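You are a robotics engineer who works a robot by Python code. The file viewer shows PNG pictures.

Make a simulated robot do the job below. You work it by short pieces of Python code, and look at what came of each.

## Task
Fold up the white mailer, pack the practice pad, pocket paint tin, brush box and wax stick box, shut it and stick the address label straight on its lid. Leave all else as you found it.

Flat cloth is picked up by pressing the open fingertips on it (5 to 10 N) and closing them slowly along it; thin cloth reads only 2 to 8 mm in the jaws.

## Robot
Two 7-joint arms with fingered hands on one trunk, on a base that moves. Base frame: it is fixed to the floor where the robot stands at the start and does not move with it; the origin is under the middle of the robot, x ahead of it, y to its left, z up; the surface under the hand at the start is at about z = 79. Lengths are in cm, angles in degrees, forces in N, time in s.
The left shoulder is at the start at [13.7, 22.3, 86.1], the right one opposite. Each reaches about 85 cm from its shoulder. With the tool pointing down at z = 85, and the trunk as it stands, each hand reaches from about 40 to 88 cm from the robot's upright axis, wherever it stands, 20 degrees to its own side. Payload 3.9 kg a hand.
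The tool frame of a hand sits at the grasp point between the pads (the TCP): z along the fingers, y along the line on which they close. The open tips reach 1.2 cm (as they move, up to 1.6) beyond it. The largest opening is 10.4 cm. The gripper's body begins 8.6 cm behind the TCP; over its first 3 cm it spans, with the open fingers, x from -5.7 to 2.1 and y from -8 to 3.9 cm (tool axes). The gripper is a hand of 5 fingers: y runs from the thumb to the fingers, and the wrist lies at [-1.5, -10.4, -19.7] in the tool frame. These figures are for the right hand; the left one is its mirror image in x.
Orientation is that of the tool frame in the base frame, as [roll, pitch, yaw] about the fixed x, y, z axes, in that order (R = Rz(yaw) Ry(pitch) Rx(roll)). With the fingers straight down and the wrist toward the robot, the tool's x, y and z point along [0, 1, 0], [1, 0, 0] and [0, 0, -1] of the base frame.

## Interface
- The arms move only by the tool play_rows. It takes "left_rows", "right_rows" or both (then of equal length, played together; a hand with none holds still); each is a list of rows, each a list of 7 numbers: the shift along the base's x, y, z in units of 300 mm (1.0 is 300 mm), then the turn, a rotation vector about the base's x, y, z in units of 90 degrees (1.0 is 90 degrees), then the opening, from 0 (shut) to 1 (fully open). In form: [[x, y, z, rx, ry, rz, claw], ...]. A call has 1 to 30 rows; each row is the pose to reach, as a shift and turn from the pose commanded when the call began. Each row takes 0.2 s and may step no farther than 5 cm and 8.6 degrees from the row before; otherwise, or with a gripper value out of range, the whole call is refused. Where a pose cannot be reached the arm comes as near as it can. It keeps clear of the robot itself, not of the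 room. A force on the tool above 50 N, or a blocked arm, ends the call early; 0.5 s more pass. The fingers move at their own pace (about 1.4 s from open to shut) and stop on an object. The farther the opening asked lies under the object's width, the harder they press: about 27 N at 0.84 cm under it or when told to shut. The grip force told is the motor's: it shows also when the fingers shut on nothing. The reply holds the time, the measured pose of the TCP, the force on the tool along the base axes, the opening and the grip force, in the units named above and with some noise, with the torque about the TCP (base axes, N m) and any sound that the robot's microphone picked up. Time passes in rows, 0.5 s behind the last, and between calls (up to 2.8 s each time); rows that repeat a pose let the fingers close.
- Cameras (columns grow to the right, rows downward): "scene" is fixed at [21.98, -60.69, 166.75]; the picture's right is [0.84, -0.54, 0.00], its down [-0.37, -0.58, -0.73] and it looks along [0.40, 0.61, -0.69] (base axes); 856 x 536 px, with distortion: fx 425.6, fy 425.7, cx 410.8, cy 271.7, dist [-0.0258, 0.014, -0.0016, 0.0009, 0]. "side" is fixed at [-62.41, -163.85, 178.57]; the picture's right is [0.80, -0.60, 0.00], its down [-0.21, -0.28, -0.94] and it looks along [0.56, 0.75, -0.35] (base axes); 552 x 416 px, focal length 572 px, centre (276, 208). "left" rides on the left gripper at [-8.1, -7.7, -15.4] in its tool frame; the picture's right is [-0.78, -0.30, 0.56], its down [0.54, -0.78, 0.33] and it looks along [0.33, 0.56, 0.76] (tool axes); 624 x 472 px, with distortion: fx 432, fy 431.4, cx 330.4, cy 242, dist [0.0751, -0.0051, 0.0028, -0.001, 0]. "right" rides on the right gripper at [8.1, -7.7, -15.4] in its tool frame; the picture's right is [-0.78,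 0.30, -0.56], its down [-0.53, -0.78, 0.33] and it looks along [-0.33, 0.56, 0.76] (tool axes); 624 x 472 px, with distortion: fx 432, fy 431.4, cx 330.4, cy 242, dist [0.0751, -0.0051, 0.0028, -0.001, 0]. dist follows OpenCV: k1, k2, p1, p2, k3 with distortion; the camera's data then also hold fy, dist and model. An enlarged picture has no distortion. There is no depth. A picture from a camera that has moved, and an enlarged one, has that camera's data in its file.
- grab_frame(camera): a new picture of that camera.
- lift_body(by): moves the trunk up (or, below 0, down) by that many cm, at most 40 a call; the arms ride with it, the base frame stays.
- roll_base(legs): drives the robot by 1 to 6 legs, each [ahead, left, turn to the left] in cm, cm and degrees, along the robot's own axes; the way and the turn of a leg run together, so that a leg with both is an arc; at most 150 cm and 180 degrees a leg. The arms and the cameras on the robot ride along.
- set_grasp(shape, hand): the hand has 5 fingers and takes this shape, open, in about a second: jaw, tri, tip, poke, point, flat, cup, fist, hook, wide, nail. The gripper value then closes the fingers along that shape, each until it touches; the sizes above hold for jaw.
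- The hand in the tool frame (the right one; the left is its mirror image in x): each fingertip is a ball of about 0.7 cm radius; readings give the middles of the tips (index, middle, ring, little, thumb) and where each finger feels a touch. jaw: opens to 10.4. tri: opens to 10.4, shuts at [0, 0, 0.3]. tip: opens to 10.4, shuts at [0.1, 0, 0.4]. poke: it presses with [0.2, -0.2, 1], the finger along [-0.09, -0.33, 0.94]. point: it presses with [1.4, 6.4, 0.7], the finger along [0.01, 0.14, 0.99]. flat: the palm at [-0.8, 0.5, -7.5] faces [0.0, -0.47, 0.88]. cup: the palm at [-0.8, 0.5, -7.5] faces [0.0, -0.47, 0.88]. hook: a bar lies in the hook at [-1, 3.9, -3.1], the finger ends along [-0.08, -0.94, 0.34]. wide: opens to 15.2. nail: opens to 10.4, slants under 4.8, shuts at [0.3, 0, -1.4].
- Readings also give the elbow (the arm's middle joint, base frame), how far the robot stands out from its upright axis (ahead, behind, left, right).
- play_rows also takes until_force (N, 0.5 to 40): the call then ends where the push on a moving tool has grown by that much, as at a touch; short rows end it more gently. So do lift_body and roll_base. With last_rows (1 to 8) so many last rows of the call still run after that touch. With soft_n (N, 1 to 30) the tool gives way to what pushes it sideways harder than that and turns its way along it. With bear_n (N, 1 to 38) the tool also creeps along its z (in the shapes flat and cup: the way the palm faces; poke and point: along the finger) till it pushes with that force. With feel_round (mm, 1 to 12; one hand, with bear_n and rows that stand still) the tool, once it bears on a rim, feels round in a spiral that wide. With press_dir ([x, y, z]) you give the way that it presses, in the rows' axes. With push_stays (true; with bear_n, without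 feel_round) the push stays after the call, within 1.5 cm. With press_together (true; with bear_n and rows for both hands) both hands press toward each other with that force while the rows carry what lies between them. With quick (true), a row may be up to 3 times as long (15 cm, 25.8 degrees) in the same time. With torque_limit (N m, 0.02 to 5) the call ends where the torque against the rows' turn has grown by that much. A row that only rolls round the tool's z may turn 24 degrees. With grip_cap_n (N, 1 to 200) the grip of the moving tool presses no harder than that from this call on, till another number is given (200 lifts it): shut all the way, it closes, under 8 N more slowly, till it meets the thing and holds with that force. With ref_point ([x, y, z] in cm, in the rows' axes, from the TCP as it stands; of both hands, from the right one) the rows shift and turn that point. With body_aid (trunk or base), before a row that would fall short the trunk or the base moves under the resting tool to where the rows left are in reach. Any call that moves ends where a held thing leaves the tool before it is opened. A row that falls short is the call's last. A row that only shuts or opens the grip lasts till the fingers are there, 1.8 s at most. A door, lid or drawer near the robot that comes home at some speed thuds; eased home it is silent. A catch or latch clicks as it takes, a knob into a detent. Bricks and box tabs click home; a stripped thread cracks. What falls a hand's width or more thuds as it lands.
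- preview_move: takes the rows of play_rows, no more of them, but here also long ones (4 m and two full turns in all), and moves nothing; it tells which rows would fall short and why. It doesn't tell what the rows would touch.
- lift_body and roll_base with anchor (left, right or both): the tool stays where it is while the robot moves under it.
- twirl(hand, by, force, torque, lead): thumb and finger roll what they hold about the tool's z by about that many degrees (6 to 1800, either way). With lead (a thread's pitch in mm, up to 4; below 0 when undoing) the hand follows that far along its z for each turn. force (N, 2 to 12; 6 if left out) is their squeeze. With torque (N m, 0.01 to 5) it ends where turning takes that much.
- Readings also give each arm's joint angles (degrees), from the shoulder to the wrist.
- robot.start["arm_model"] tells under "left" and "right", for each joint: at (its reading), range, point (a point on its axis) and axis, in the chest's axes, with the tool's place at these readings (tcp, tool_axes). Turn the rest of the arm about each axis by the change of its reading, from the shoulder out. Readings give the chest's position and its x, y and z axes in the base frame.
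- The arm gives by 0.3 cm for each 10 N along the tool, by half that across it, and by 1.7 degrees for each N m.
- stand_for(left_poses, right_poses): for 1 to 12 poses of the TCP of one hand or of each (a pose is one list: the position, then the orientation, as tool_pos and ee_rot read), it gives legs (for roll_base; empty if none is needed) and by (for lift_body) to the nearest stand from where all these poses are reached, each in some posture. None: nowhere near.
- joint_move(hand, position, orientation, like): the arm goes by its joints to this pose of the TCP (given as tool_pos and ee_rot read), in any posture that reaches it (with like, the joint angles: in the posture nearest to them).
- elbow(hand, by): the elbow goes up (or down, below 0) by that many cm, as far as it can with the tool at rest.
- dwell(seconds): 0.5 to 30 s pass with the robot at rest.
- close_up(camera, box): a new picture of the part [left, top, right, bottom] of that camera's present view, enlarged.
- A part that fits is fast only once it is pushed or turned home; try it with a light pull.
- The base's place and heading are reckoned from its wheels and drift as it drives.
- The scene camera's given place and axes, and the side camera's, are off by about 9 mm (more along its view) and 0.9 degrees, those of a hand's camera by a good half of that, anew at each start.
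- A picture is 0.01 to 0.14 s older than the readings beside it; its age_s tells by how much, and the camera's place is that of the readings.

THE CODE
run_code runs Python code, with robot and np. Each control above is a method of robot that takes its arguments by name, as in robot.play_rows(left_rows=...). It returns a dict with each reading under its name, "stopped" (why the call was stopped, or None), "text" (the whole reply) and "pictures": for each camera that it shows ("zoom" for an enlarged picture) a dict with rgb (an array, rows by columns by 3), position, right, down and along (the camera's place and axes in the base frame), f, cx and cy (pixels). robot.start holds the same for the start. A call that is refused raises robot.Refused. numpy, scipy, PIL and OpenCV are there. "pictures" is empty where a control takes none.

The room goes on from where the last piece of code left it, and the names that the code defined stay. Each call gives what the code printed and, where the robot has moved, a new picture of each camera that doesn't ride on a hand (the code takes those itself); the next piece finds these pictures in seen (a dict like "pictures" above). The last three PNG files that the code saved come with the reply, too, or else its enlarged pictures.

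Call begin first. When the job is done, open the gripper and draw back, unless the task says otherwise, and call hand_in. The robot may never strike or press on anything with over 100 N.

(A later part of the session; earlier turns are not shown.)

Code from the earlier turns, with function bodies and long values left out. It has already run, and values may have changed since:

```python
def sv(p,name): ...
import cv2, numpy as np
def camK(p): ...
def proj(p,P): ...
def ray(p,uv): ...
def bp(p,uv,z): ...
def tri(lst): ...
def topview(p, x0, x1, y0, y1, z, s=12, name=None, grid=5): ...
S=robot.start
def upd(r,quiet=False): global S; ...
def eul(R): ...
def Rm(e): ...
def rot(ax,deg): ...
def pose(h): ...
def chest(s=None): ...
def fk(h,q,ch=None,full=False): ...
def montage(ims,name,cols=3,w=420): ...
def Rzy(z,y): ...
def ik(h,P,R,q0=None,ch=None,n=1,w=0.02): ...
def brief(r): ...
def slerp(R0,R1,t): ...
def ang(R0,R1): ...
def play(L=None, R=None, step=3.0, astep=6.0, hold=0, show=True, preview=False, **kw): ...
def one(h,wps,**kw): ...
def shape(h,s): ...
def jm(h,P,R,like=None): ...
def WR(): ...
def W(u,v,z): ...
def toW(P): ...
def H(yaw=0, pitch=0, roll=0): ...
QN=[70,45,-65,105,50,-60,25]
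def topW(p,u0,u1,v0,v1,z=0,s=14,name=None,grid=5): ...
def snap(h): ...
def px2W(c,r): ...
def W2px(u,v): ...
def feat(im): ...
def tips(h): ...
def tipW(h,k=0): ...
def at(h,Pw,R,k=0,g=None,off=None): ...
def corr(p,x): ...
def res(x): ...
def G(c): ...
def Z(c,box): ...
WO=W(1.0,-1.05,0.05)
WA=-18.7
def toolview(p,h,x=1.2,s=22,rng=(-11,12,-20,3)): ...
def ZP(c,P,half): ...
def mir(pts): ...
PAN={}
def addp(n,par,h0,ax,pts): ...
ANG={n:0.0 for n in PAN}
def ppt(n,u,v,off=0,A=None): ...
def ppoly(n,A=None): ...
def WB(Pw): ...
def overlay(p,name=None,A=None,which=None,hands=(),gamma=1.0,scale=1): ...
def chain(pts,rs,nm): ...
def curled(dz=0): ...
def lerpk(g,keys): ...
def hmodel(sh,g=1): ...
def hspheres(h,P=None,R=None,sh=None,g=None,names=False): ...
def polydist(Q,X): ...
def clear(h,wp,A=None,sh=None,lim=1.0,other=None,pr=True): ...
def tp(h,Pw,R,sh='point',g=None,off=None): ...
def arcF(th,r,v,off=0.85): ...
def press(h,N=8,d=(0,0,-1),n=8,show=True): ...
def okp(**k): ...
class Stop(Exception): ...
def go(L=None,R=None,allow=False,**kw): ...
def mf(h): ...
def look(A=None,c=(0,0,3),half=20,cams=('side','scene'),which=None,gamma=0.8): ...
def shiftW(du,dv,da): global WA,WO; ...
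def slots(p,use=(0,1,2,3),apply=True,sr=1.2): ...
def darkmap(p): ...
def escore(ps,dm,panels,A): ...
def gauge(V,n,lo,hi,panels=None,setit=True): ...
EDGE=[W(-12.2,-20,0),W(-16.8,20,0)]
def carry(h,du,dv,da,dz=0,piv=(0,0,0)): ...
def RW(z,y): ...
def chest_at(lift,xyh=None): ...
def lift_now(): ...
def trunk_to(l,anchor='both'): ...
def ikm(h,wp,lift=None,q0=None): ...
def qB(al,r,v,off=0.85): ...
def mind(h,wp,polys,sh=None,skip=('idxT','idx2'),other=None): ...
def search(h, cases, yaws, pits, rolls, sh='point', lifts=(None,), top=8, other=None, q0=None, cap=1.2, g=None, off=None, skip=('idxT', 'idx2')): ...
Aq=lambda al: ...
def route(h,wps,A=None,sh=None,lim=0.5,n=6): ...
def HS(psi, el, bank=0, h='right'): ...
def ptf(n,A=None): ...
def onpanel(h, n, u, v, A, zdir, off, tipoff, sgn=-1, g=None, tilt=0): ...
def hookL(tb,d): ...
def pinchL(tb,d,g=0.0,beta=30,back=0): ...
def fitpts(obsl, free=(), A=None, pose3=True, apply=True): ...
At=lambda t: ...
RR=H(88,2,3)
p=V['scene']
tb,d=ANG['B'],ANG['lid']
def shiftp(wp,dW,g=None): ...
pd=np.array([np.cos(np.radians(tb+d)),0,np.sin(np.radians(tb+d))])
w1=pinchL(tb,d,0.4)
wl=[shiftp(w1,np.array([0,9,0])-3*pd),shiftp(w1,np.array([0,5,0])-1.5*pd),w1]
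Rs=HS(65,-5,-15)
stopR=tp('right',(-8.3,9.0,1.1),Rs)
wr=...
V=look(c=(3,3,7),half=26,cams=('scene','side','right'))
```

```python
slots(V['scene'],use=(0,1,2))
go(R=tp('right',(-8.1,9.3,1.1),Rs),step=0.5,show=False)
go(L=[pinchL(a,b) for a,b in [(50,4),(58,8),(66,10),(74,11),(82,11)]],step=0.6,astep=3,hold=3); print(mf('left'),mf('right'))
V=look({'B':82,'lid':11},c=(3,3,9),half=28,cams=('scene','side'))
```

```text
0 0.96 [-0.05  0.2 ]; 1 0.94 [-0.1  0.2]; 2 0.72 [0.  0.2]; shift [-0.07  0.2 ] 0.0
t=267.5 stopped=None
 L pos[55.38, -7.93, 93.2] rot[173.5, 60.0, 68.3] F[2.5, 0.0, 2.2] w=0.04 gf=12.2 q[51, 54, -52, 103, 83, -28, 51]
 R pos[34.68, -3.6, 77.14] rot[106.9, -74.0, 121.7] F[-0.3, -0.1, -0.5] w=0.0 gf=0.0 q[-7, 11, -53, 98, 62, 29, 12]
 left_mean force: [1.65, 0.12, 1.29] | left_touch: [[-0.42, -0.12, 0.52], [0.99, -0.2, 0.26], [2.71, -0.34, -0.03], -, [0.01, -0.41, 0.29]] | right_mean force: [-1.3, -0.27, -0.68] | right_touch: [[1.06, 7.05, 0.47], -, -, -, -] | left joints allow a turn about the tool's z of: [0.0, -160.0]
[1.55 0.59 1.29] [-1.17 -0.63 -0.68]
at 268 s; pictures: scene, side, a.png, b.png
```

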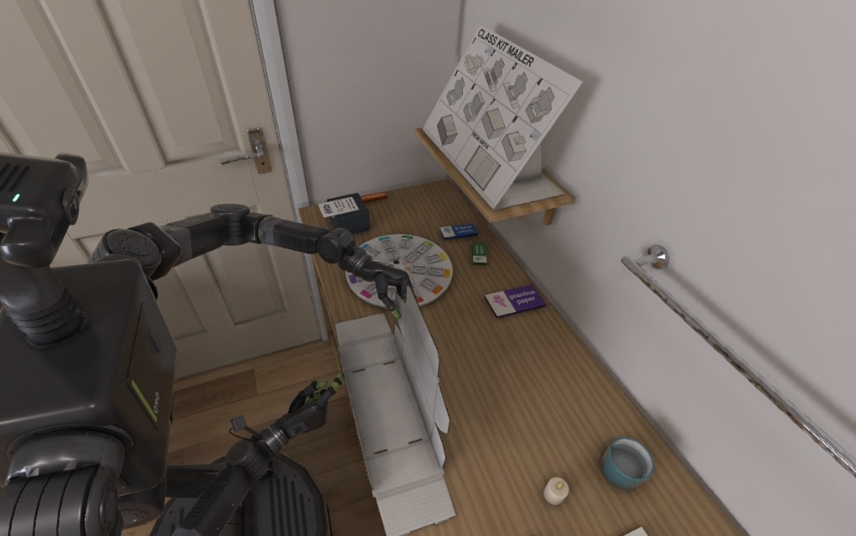

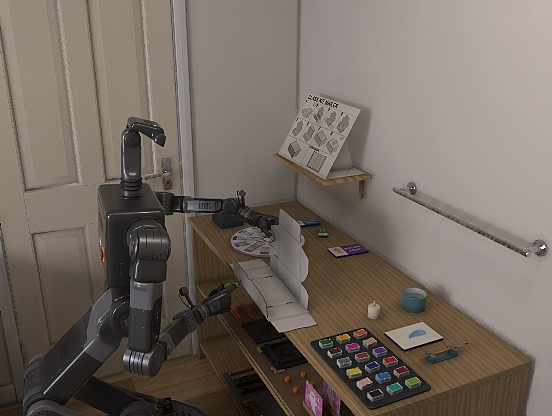

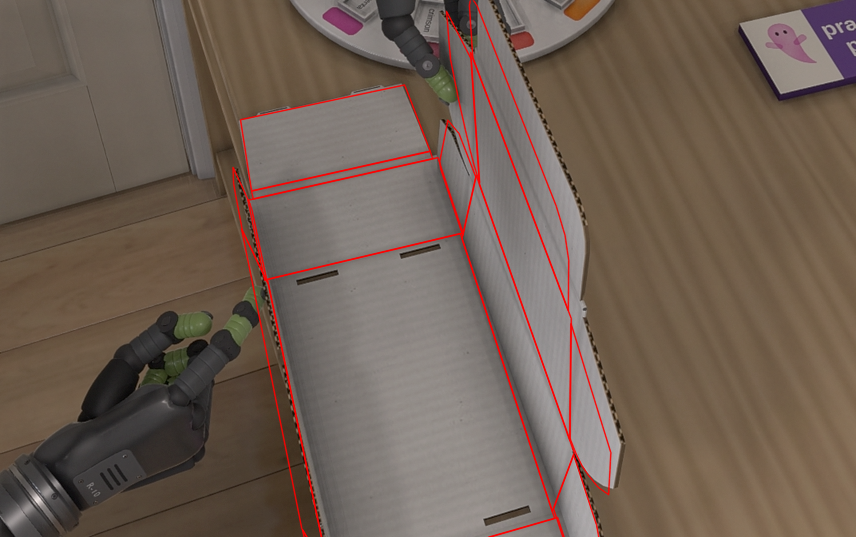

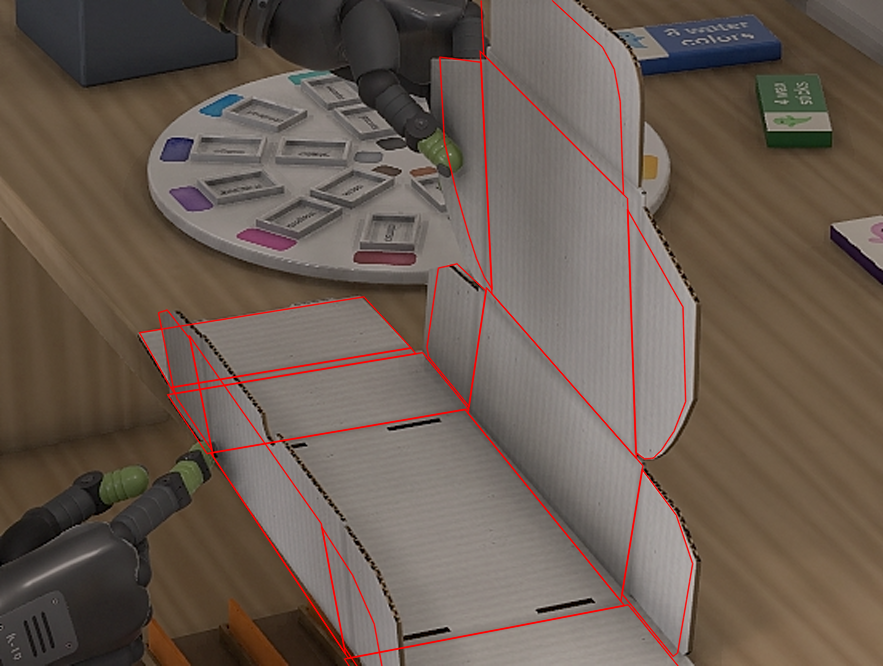

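```python
for a in (110,131): clear('left',pinchL(a,10),{'B':a,'lid':10},lim=0.8)
go(L=[pinchL(a,b) for a,b in [(90,11),(98,11),(106,11),(114,11),(120,11),(125,11)]],step=0.6,astep=3,hold=3); print(mf('left'),mf('right'))
V=look({'B':125,'lid':11},c=(0,3,7),half=28,cams=('scene','side'))
gauge(V,'B',105,140,['eBR']); gauge(V,'lid',-10,30,['wR','tuck'])
```

```text
[('wL', 'idxT', -0.2)]
[('wL', 'idxT', -0.2)]
t=272.6 stopped=None
 L pos[45.82, -5.55, 89.96] rot[116.0, 37.1, 22.4] F[-0.4, 0.0, 2.0] w=0.0 gf=12.1 q[21, 60, -50, 114, 53, 21, 35]
 R pos[34.64, -3.57, 77.18] rot[106.8, -74.0, 122.0] F[-0.5, 0.1, 1.3] w=0.0 gf=0.0 q[-7, 11, -53, 98, 62, 29, 12]
 left_mean force: [0.32, 0.18, 1.71] | left_touch: [[-0.72, -0.05, 0.56], [1.0, -0.2, 0.32], [2.68, -0.38, -0.02], -, [0.03, -0.49, 0.14]] | right_mean force: [0.37, -0.21, -0.16] | left joints allow a turn about the tool's z of: [280.0, -10.0]
[0.26 0.26 1.71] [ 0.41 -0.1  -0.16]
B -> 121.5 {'scene': (121.0, 11.3), 'side': (121.5, 20.4)}
lid -> 13.0 {'scene': (13.0, 12.2), 'side': (13.0, 24.5)}
at 273 s; pictures: scene, side, a.png, b.png
```

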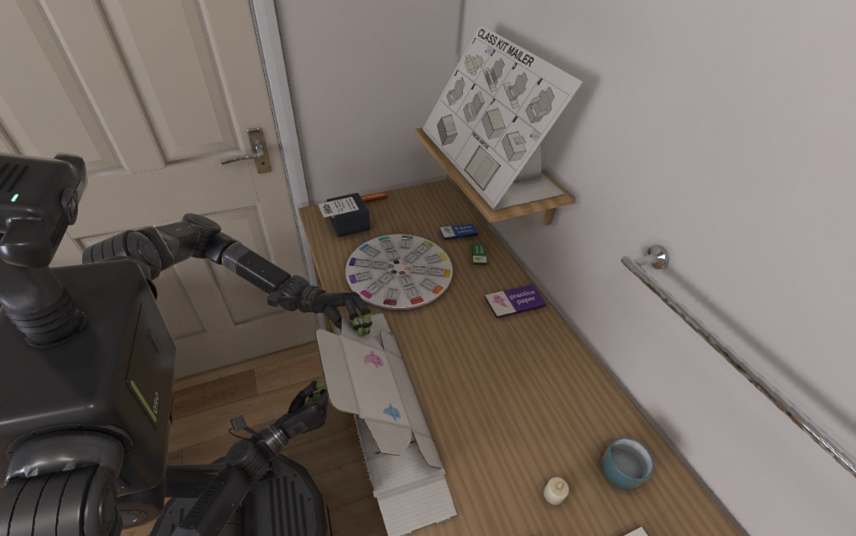

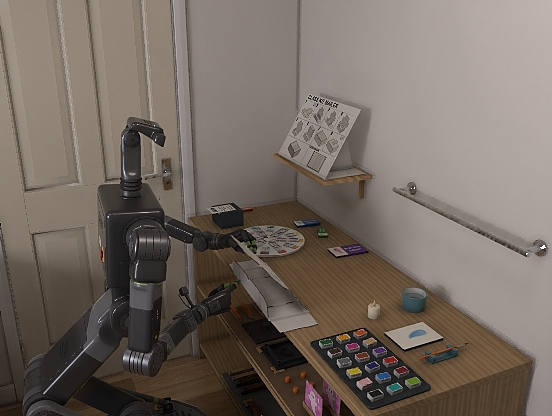

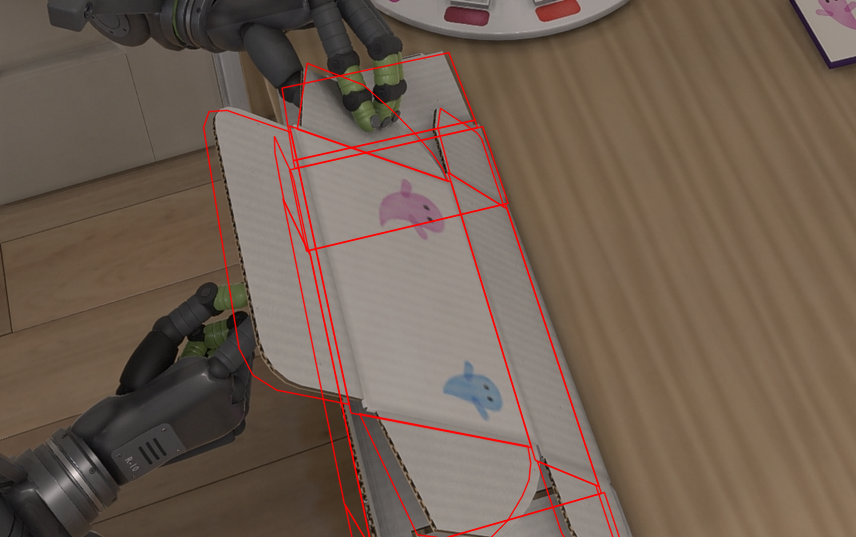

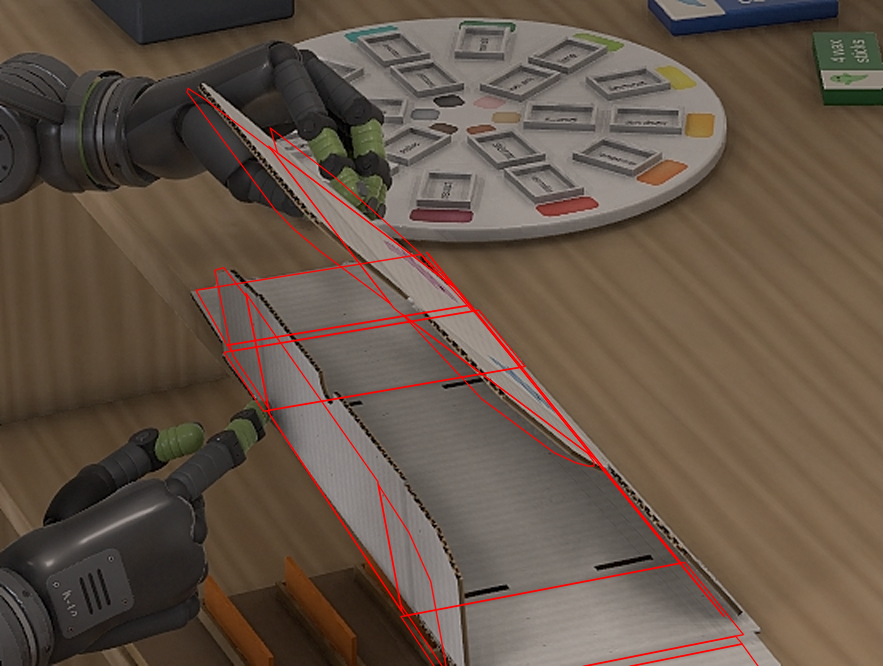

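```python
WOs,WAs=WO.copy(),WA
slots(V['side'],use=(0,2,3)); gauge(V,'B',105,140,['eBR']); gauge(V,'lid',-10,30,['wR','tuck']); b0=ANG['B']
WOn,WAn=WO.copy(),WA; WO,WA=WOs,WAs
add=130-b0; print(add)
go(L=[pinchL(125+add,11)],step=0.5,astep=3,hold=10,show=False); print(mf('left'),mf('right'))
V={'scene':ZP('scene',W(0,0,7),28),'side':ZP('side',W(0,0,7),22)}
WO,WA=WOn,WAn; slots(V['side'],use=(0,2,3)); gauge(V,'B',105,145,['eBR']); gauge(V,'lid',-10,30,['wR','tuck'])
WOn,WAn=WO.copy(),WA; WO,WA=WOs,WAs
go(L=[pinchL(a,b) for a,b in [(122,9),(112,6),(102,3),(92,1)]],step=0.6,astep=3,hold=3,show=False); print(mf('left'),mf('right'))
go(L=(None,None,0.45),hold=3,show=False)
WO,WA=WOn,WAn
V=look({'B':90,'lid':0},c=(0,0,9),half=30,cams=('scene','side'))
slots(V['scene']); gauge(V,'B',70,110,['eBR','eBL']); gauge(V,'lid',-10,30,['wR','tuck']); gauge(V,'F',70,100,['F','eFL','eFR'])
```

```text
0 0.67 [-0.3  0. ]; 2 0.85 [0.7  0.05]; 3 0.75 [ 1.05 -0.2 ]; shift [ 0.52 -0.08] 1.99
B -> 129.0 {'scene': (129.5, 11.5), 'side': (129.0, 31.1)}
lid -> 4.5 {'scene': (4.5, 14.0), 'side': (4.5, 28.9)}
1.0
[-1.34 -0.62  3.42] [-0.05 -0.04  0.12]
0 0.59 [-0.95  0.05]; 2 0.85 [-0.2  0.6]; 3 0.79 [0.  0.7]; shift [0.04 0.65] -0.78
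B -> 128.5 {'scene': (131.5, 19.0), 'side': (128.5, 32.0)}
lid -> 7.0 {'scene': (7.5, 14.9), 'side': (6.5, 27.5)}
[ 0.11 -0.05  3.59] [-0.42 -0.14 -0.13]
0 0.92 [ 0.05 -0.55]; 1 0.92 [ 0.   -0.45]; 2 0.93 [-0.25 -0.55]; 3 0.89 [-0.3  -0.45]; shift [-0.12 -0.5 ] -0.83
B -> 94.0 {'scene': (94.0, 18.2), 'side': (93.5, 19.8)}
lid -> 0.0 {'scene': (0.0, 17.9), 'side': (0.0, 19.8)}
F -> 85.5 {'scene': (85.5, 18.4), 'side': (85.5, 29.3)}
at 282 s; pictures: scene, side, a.png, b.png
```

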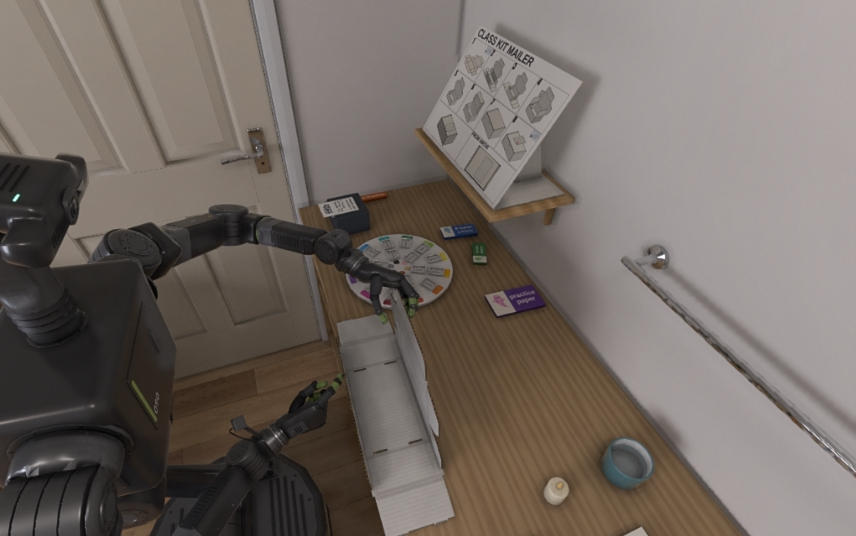

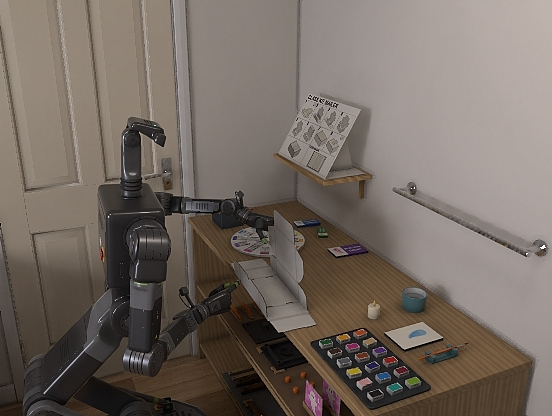

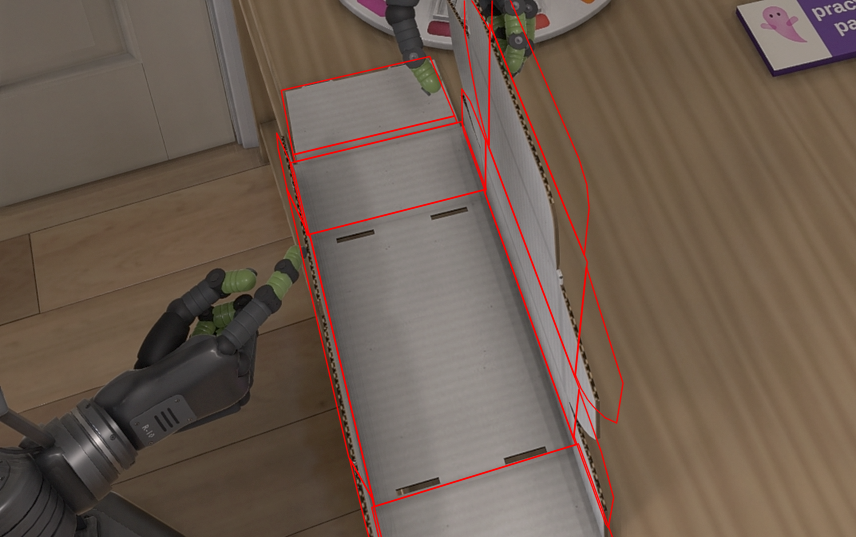

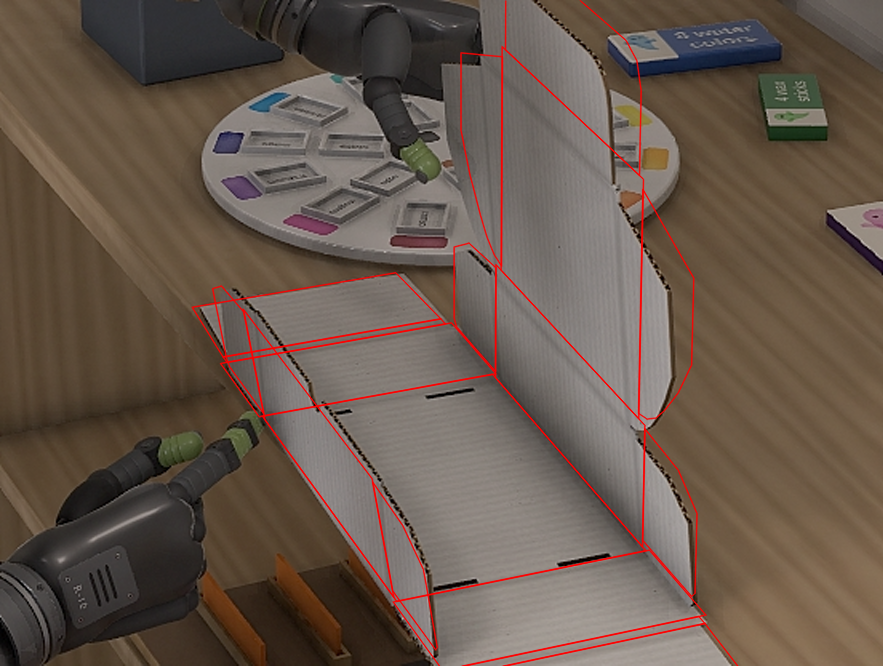

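```python
def views2(c=(0,0,8),half=27): return {'scene':ZP('scene',W(*c),half),'side':ZP('side',W(*c),half*.8)}
for k in range(2):
    upd(robot.dwell(seconds=10)); V=views2()
    gauge(V,'B',70,110,['eBR','eBL']); gauge(V,'lid',-10,30,['wR','tuck']); gauge(V,'F',70,100,['F','eFL','eFR'])
print(WO,WA,[toW(e) for e in EDGE])
```

```text
B -> 94.0 {'scene': (102.0, 18.0), 'side': (94.0, 19.1)}
lid -> 0.0 {'scene': (0.0, 15.5), 'side': (0.0, 14.1)}
F -> 85.5 {'scene': (85.5, 19.0), 'side': (85.5, 27.6)}
B -> 94.0 {'scene': (102.0, 18.1), 'side': (94.0, 19.1)}
lid -> 0.0 {'scene': (0.0, 15.5), 'side': (0.0, 14.1)}
F -> 85.5 {'scene': (85.5, 18.9), 'side': (85.5, 27.5)}
[ 44.62 -18.42  79.05] -16.193081451406467 [array([ -3.81, -23.3 ,   0.  ]), array([-7.3 , 16.81,  0.  ])]
at 302 s; pictures: scene, side, 344_zoom.png, 346_zoom.png, 347_zoom.png
```

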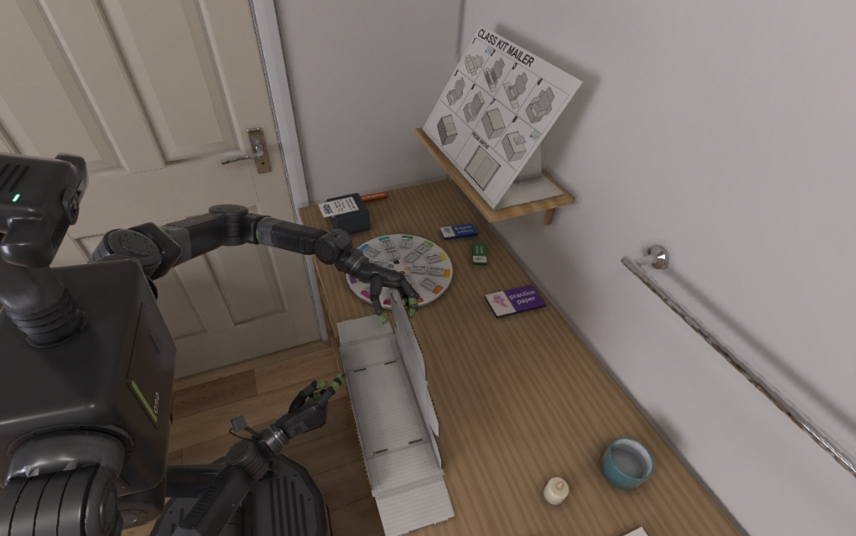

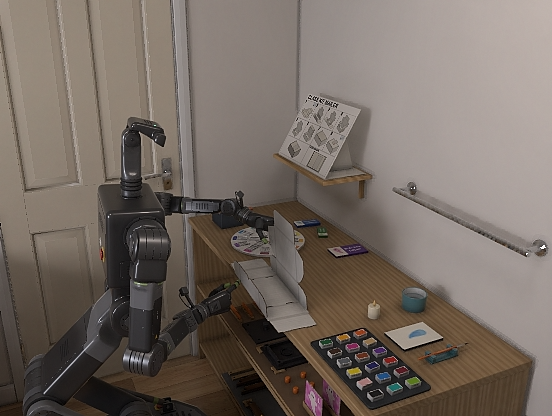

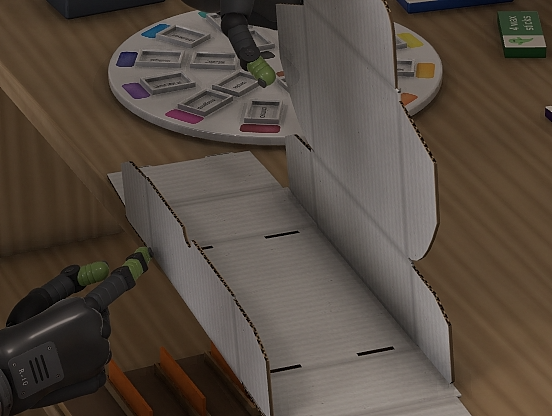

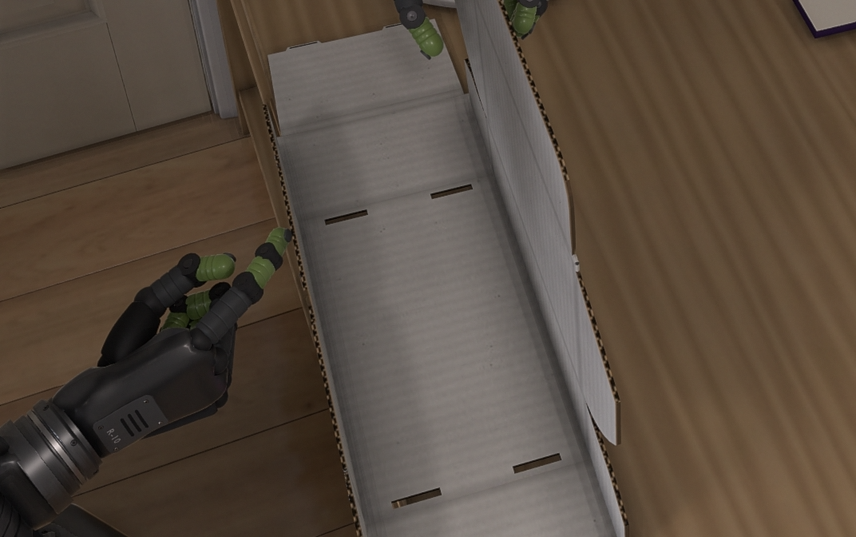

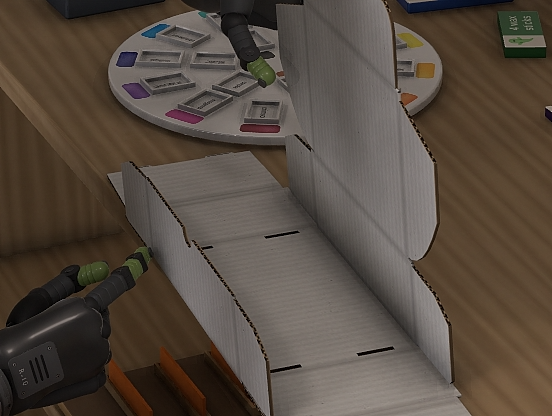

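```python
go(L=pinchL(94,0,0.45),step=0.6,show=False)
go(L=(None,None,0.0),hold=2,show=False)
go(L=[pinchL(90,-1),pinchL(86,-3)],step=0.4,astep=2,hold=3,show=False); print(mf('left'))
go(L=(None,None,0.45),hold=3,show=False)
V=look({'B':88,'lid':0},c=(0,0,9),half=30,cams=('scene','side'))
slots(V['scene']); gauge({'side':V['side']},'B',70,100,['eBR','eBL']); gauge(V,'lid',-15,30,['wR','tuck']); gauge(V,'F',70,100,['F','eFL','eFR'])
```

```text
[ 0.16 -0.09 -0.13]
0 0.94 [-0.2  0. ]; 1 0.92 [-0.25 -0.15]; 2 0.94 [0.25 0.  ]; 3 0.9 [ 0.2  -0.15]; shift [ 0.   -0.08] 1.25
B -> 83.5 {'side': (83.5, 18.7)}
lid -> -0.5 {'scene': (0.0, 15.8), 'side': (-0.5, 13.6)}
F -> 85.5 {'scene': (85.5, 17.7), 'side': (85.5, 29.3)}
at 310 s; pictures: scene, side, a.png, b.png
```

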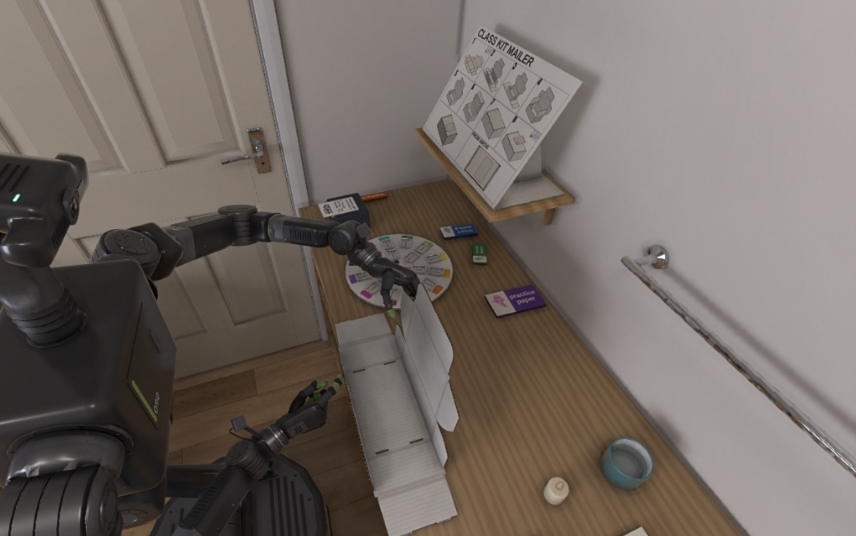

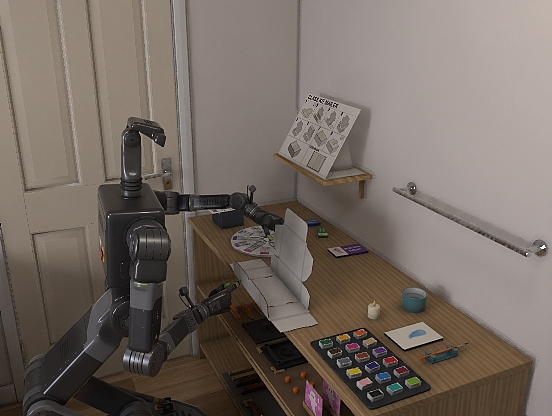

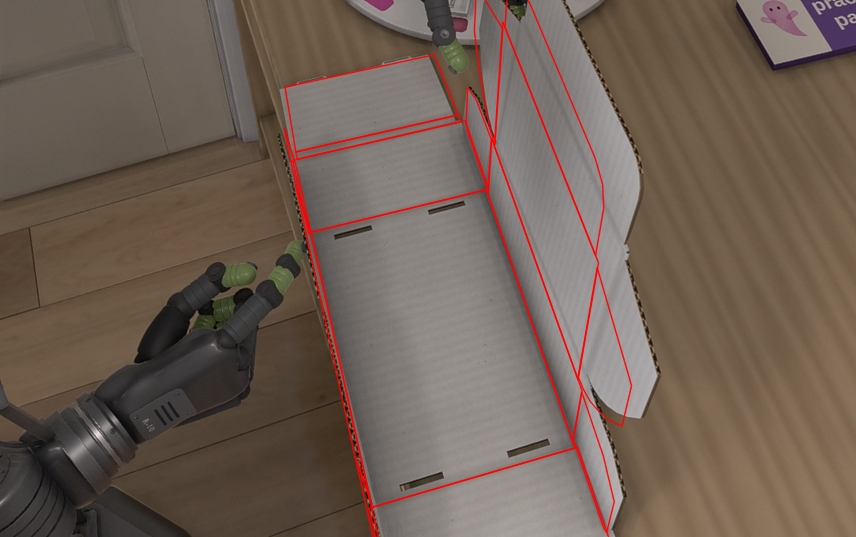

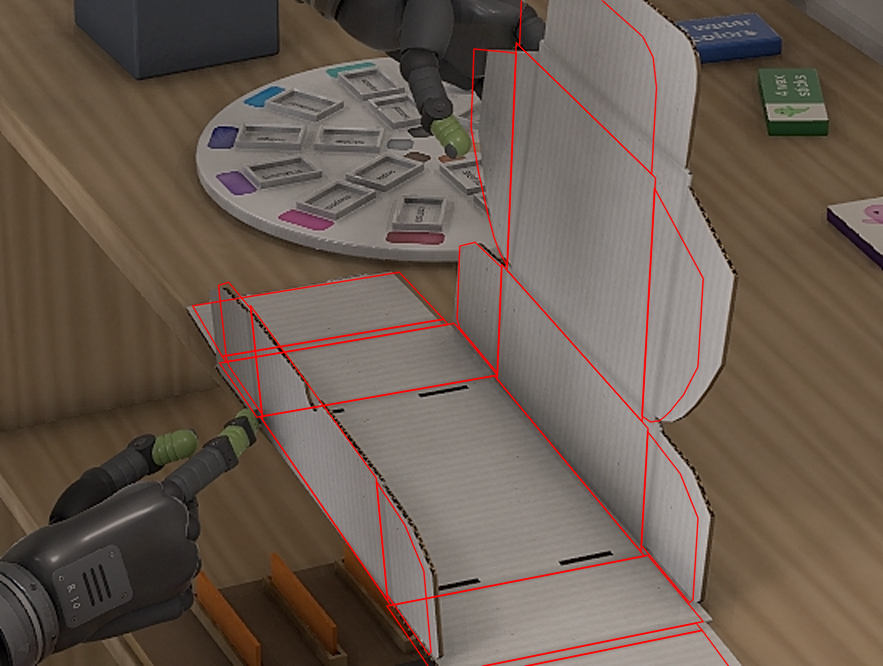

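```python
def earpt(n,a,r,zz,A=None):
    su=-1 if n[1]=='F' else 1; sv_=1 if n[2]=='L' else -1
    return ppt(n,su*(7.1+zz),sv_*(10.55+r),-0.83,{**(A or {}),n:a})
def best(h,P,A,yaws,pits,rolls=(0,),other=None,sh='point',top=3,g=None):
    pol=[[ppoly(n,a) for n in PAN] for a in A]; oh='left' if h=='right' else 'right'
    oth=None if other is None else hspheres(oh,other[0],other[1],other[3] if len(other)>3 else None,other[2])
    o=[(round(float(min(mind(h,tp(h,P,H(y,p_,r_),sh,g),Q,sh,other=oth) for Q in pol)),1),y,p_,r_) for y in yaws for p_ in pits for r_ in rolls]
    o.sort(reverse=True); return o[:top]
Rh=tp('right',(-1,0.5,0.85),H(72,0))+('point',)
clear('right',Rh[:3],{'B':97},lim=2,other=tp('left',(0,30,30),H(-60,0))); print(ikm('right',Rh,q0=QN))
for a,zz in [(0,4),(30,4),(60,4.3),(90,4.8),(115,5.3),(134,5.3)]:
    As=[{'eBL':a,'B':b} for b in ((84,97) if a>0 else (84,))]
    print('B',a,best('left',earpt('eBL',a,5.3,zz,{'B':90 if a else 84}),[{'eBL':a,'B':92 if a else 84,'lid':4 if a else 0}],range(-110,-20,10),(-10,0,10,20),other=Rh,sh='point',top=5))
for a,zz in [(0,5.3),(30,5.3),(60,5.3),(90,5.3),(115,5.3),(134,5.3)]:
    print('F',a,best('left',earpt('eFL',a,5.0,zz),[{'eFL':a,'eBL':92,'B':92}],range(-90,-10,10),(-10,0,10),other=Rh,sh='point',top=5))
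```

```text
[('base', 'idxT', -0.1), ('B', 'lit0', 1.8), ('lid', 'lit0', 1.4), ('table', 'idxT', 0.2)]
([60, 39, -68, 102, 76, -59, -19], 42)
B 0 [(0.4, -110, 20, 0), (0.3, -110, 10, 0), (0.2, -100, 20, 0), (0.1, -100, 10, 0), (0.1, -110, 0, 0)]
B 30 [(1.3, -110, 20, 0), (1.1, -100, 20, 0), (1.0, -90, 20, 0), (1.0, -110, 10, 0), (0.9, -100, 10, 0)]
B 60 [(1.5, -100, 20, 0), (1.5, -110, 20, 0), (1.4, -90, 20, 0), (1.3, -80, 20, 0), (1.2, -70, 20, 0)]
B 90 [(1.5, -70, 20, 0), (1.5, -80, 20, 0), (1.5, -90, 20, 0), (1.4, -50, 20, 0), (1.4, -60, 20, 0)]
B 115 [(1.6, -50, 20, 0), (1.6, -60, 20, 0), (1.5, -70, 20, 0), (1.4, -40, 10, 0), (1.4, -50, 10, 0)]
B 134 [(1.5, -40, 20, 0), (1.4, -50, 20, 0), (1.3, -30, 10, 0), (1.3, -40, 10, 0), (1.3, -60, 20, 0)]
F 0 [(1.2, -20, 10, 0), (1.2, -30, 10, 0), (1.2, -40, 10, 0), (1.1, -50, 10, 0), (1.0, -20, 0, 0)]
F 30 [(1.3, -40, 10, 0), (1.3, -50, 10, 0), (1.2, -20, 10, 0), (1.2, -30, 10, 0), (1.2, -60, 10, 0)]
F 60 [(1.3, -60, 10, 0), (1.3, -70, 10, 0), (1.3, -80, 10, 0), (1.3, -90, 10, 0), (1.2, -40, 10, 0)]
F 90 [(1.4, -90, 10, 0), (1.3, -80, 10, 0), (1.2, -70, 10, 0), (1.1, -60, 10, 0), (1.1, -80, 0, 0)]
F 115 [(1.2, -90, 10, 0), (1.1, -80, 10, 0), (1.0, -70, 10, 0), (1.0, -80, 0, 0), (1.0, -90, 0, 0)]
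F 134 [(1.1, -90, 10, 0), (0.9, -80, 10, 0), (0.9, -80, 0, 0), (0.9, -90, 0, 0), (0.9, -90, -10, 0)]
at 310 s; pictures: none, as the robot has not moved
```

```python
P,R=pose('left'); go(L=[shiftp((P,R,0.45),(0,9,0))],step=1.5,show=False)
wr=[tp('right',(-12,7,3),Rs),tp('right',(-13,0,15),Rs),tp('right',(-8,-3,19),HS(75,-35,-65)),tp('right',(-2,-0.5,16),H(72,10)),tp('right',(-1,0.5,10),H(72,3)),tp('right',(-1,0.5,1.3),H(72,3))]
route('right',wr)
go(R=wr,show=False); press('right',14,n=9); print(tipW('right'))
shape('left','point')
def earpath(h,n,spec,A=None):
    sg=1 if h=='left' else -1
    return [tp(h,earpt(n,a,r,zz,{**(A or {}),**ex}),H(sg*y,p_)) for a,r,zz,y,p_,ex in spec]
SB=[(-14,5.9,4,-105,20,{}),(0,5.6,4,-105,20,{}),(15,5.4,4,-100,20,{'B':88}),(30,5.3,4,-95,20,{'B':91}),(45,5.3,4.1,-90,20,{'B':92}),(60,5.3,4.3,-85,20,{'B':92}),(75,5.3,4.5,-78,19,{'B':92}),(90,5.2,4.8,-70,18,{'B':91}),(103,5.1,5,-62,16,{'B':90}),(115,5.0,5.2,-55,15,{'B':89}),(125,5.0,5.3,-50,13,{'B':88}),(132,5.0,5.3,-46,12,{'B':87})]
wl=earpath('left','eBL',SB)
pre=[tp('left',(9,25,10),H(-95,20)),shiftp(wl[0],(0,4,0.5)),wl[0]]
route('left',pre); print(okp(L=pre+wl))
go(L=pre)
V=look(c=(3,8,5),half=20,cams=('scene','side','left'))
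```

```text
near (5, 1.0, [('base', 'idxT', 0.4)])
t=322.4 stopped=None
 L pos[58.67, 0.39, 93.23] rot[-166.0, 59.3, 86.1] F[-0.2, -0.2, -0.3] w=4.67 gf=0.1 q[49, 58, -44, 92, 105, -44, 34]
 R pos[41.62, -23.71, 79.21] rot[175.2, -0.1, 146.8] F[-3.1, -3.0, 13.2] w=0.02 gf=0.0 q[63, 42, -75, 103, 80, -48, -21]
 left_mean force: [0.01, 0.16, 0.05] | right_mean force: [-2.2, -3.37, 10.36] | right_touch: [[1.55, 6.58, 0.44], -, -, -, -] | right joints allow a turn about the tool's z of: [110.0, -160.0]
[-0.84  0.71  0.69]
PREVIEW: left hand would fall short: row 15, 16, 17, 18, 19 (row 15: the arm is stretched; short by 0.6 cm and 1.0 degrees; another posture of the arm reaches the last pose; with body_aid the robot looks for a place from which the rows are in reach)
left 
False
PREVIEW: left hand would fall short: row 19, 20, 21, 22, 23 (row 19: the arm is stretched; short by 0.6 cm and 1.0 degrees; the last pose is in reach with the trunk moved by -15.0 cm; with body_aid the robot looks for a place from which the rows are in reach)
left 
Traceback (most recent call last):
  File "code61", line 14, in <module>
    go(L=pre)
    ~~^^^^^^^
  File "code23", line 10, in go
    if not okp(L=L,R=R): raise Stop('not in reach')
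                         ^^^^^^^^^^^^^^^^^^^^^^^^^^
Stop: not in reach
at 324 s; pictures: scene, side
```

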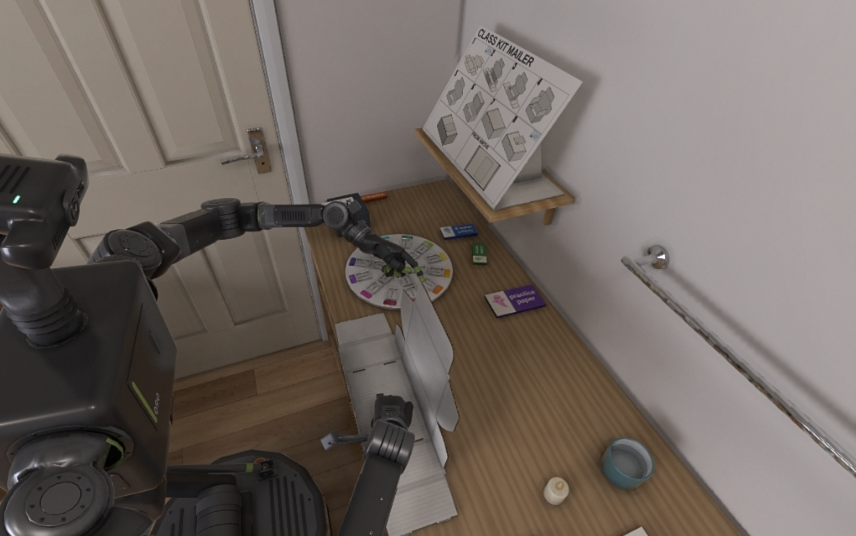

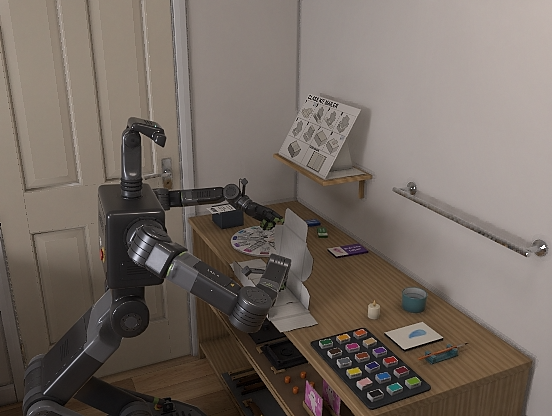

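```python
SB=[(-12,6.0,4,-88,22,{}),(0,5.9,4,-88,22,{}),(15,5.7,4,-88,22,{'B':88}),(30,5.5,4,-86,20,{'B':91}),(45,5.3,4.1,-84,20,{'B':92}),(60,5.3,4.3,-82,20,{'B':92}),(75,5.3,4.5,-76,19,{'B':92}),(90,5.2,4.8,-70,18,{'B':91}),(103,5.1,5,-62,16,{'B':90}),(115,5.0,5.2,-55,15,{'B':89}),(125,5.0,5.3,-50,13,{'B':88}),(132,5.0,5.3,-46,12,{'B':87})]
wl=earpath('left','eBL',SB)
pre=[tp('left',(6,24,9),H(-80,22)),shiftp(wl[0],(0,3.5,0.5)),wl[0]]
route('left',pre); print(okp(L=pre+wl))
for w,s_ in zip(wl,SB): clear('left',w,{'eBL':max(0,s_[0]),**s_[5]},lim=0.5)
go(L=pre)
V=look(c=(3,8,5),half=20,cams=('scene','side','left'))
```

```text
True
[]
[('eBL', 'idx2', -0.1)]
[('eBL', 'idxT', 0.0)]
[('eBL', 'idxT', 0.0)]
[('eBL', 'idxT', 0.0)]
[('eBL', 'idxT', 0.0)]
[('eBL', 'idxT', 0.0)]
[('eBL', 'idxT', 0.0)]
[('eBL', 'idxT', 0.0)]
[('eBL', 'idxT', 0.0)]
[('eBL', 'idxT', 0.0)]
[('eBL', 'idxT', 0.0)]
t=329.6 stopped=None
 L pos[60.83, 0.22, 80.46] rot[158.0, 0.1, -12.7] F[-0.3, 0.2, 0.3] w=0.01 gf=0.1 q[58, 31, -38, 46, 106, -85, -89]
 R pos[41.65, -23.43, 79.23] rot[175.1, -0.3, 146.9] F[-0.8, -1.4, 13.3] w=0.01 gf=0.0 q[63, 42, -75, 103, 80, -48, -21]
 right_touch: [[1.64, 6.58, 0.46], -, -, -, -] | left joints allow a turn about the tool's z of: [20.0, -240.0]
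at 330 s; pictures: scene, side, a.png, b.png, c.png
```

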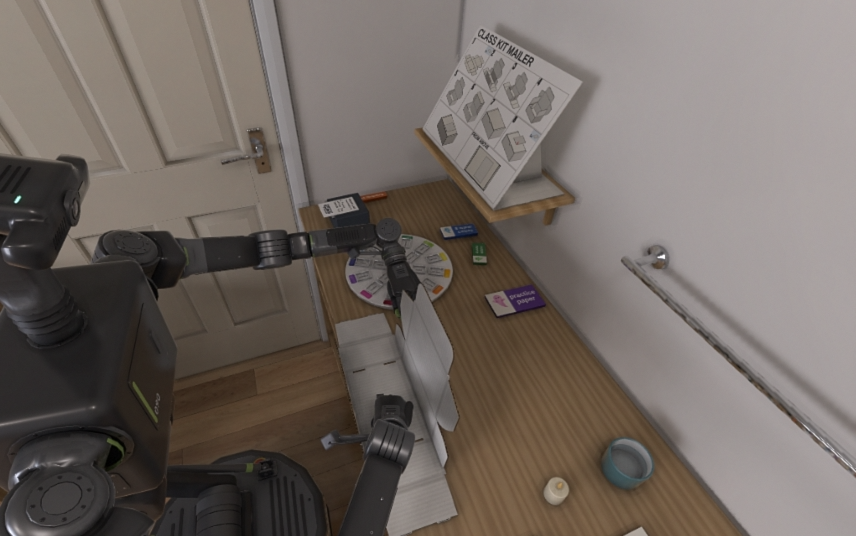

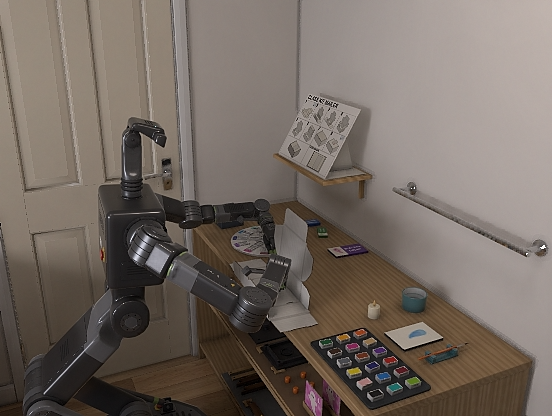

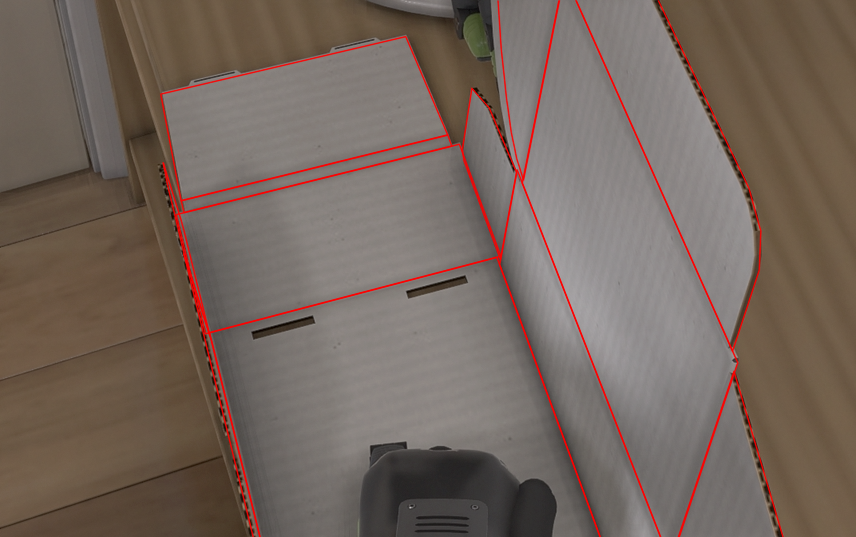

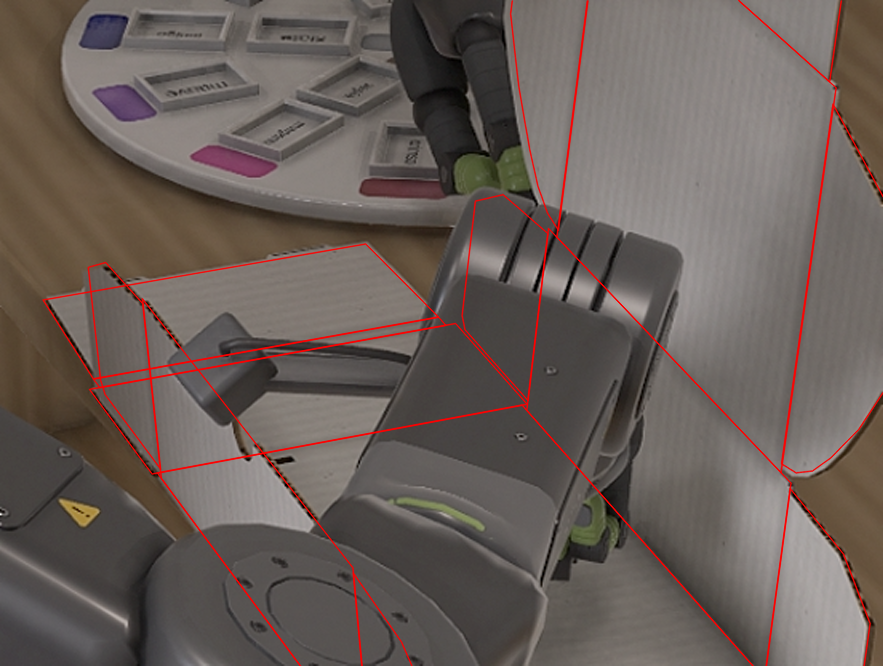

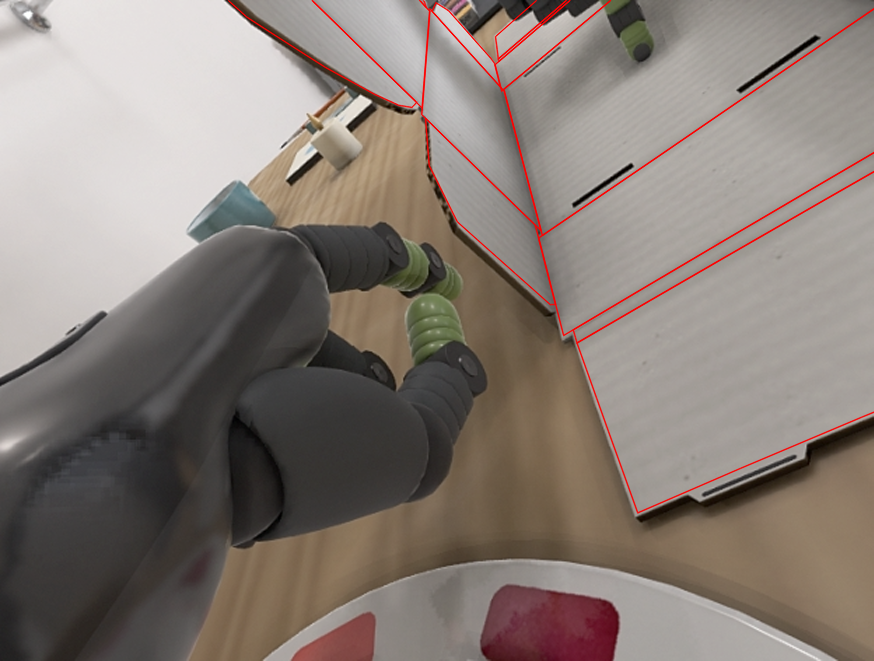

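```python
r=go(L=wl[1:8],step=0.6,astep=3,hold=3,until_force=6,show=False); print(r['stopped'],mf('left'),S.get('left_touch'))
V=look({'eBL':90,'B':91},c=(3,8,5),half=20,cams=('scene','left'))
```

```text
t=332.6 stopped=stopped in row 12 (left hand): the force on the tool changed by as much as was asked; the commanded pose now lies on the row's line, as far along as the tool got
 L pos[56.49, 1.17, 81.08] rot[159.6, 0.2, -10.1] F[4.4, 0.9, -0.3] w=9.58 gf=0.2 q[49, 40, -37, 69, 108, -77, -77]
 R pos[41.55, -23.53, 79.22] rot[175.0, -0.4, 146.9] F[-3.0, -1.8, 13.6] w=9.59 gf=0.1 q[63, 42, -75, 103, 80, -48, -21]
 left_touch: [[-1.75, 6.76, 0.54], -, -, -, -] | right_touch: [[1.66, 6.46, 0.47], -, -, -, -] | left joints allow a turn about the tool's z of: [100.0, -230.0] | stopped in row 12 (left hand): the force on the tool changed by as much as was asked; the commanded pose now lies on the row's line, as far along as the tool got
stopped in row 12 (left hand): the force on the tool changed by as much as was asked; the commanded pose now lies on the row's line, as far along as the tool got [ 4.02  2.   -0.3 ] [[-1.75, 6.76, 0.54], None, None, None, None]
at 333 s; pictures: scene, side, a.png, b.png
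```

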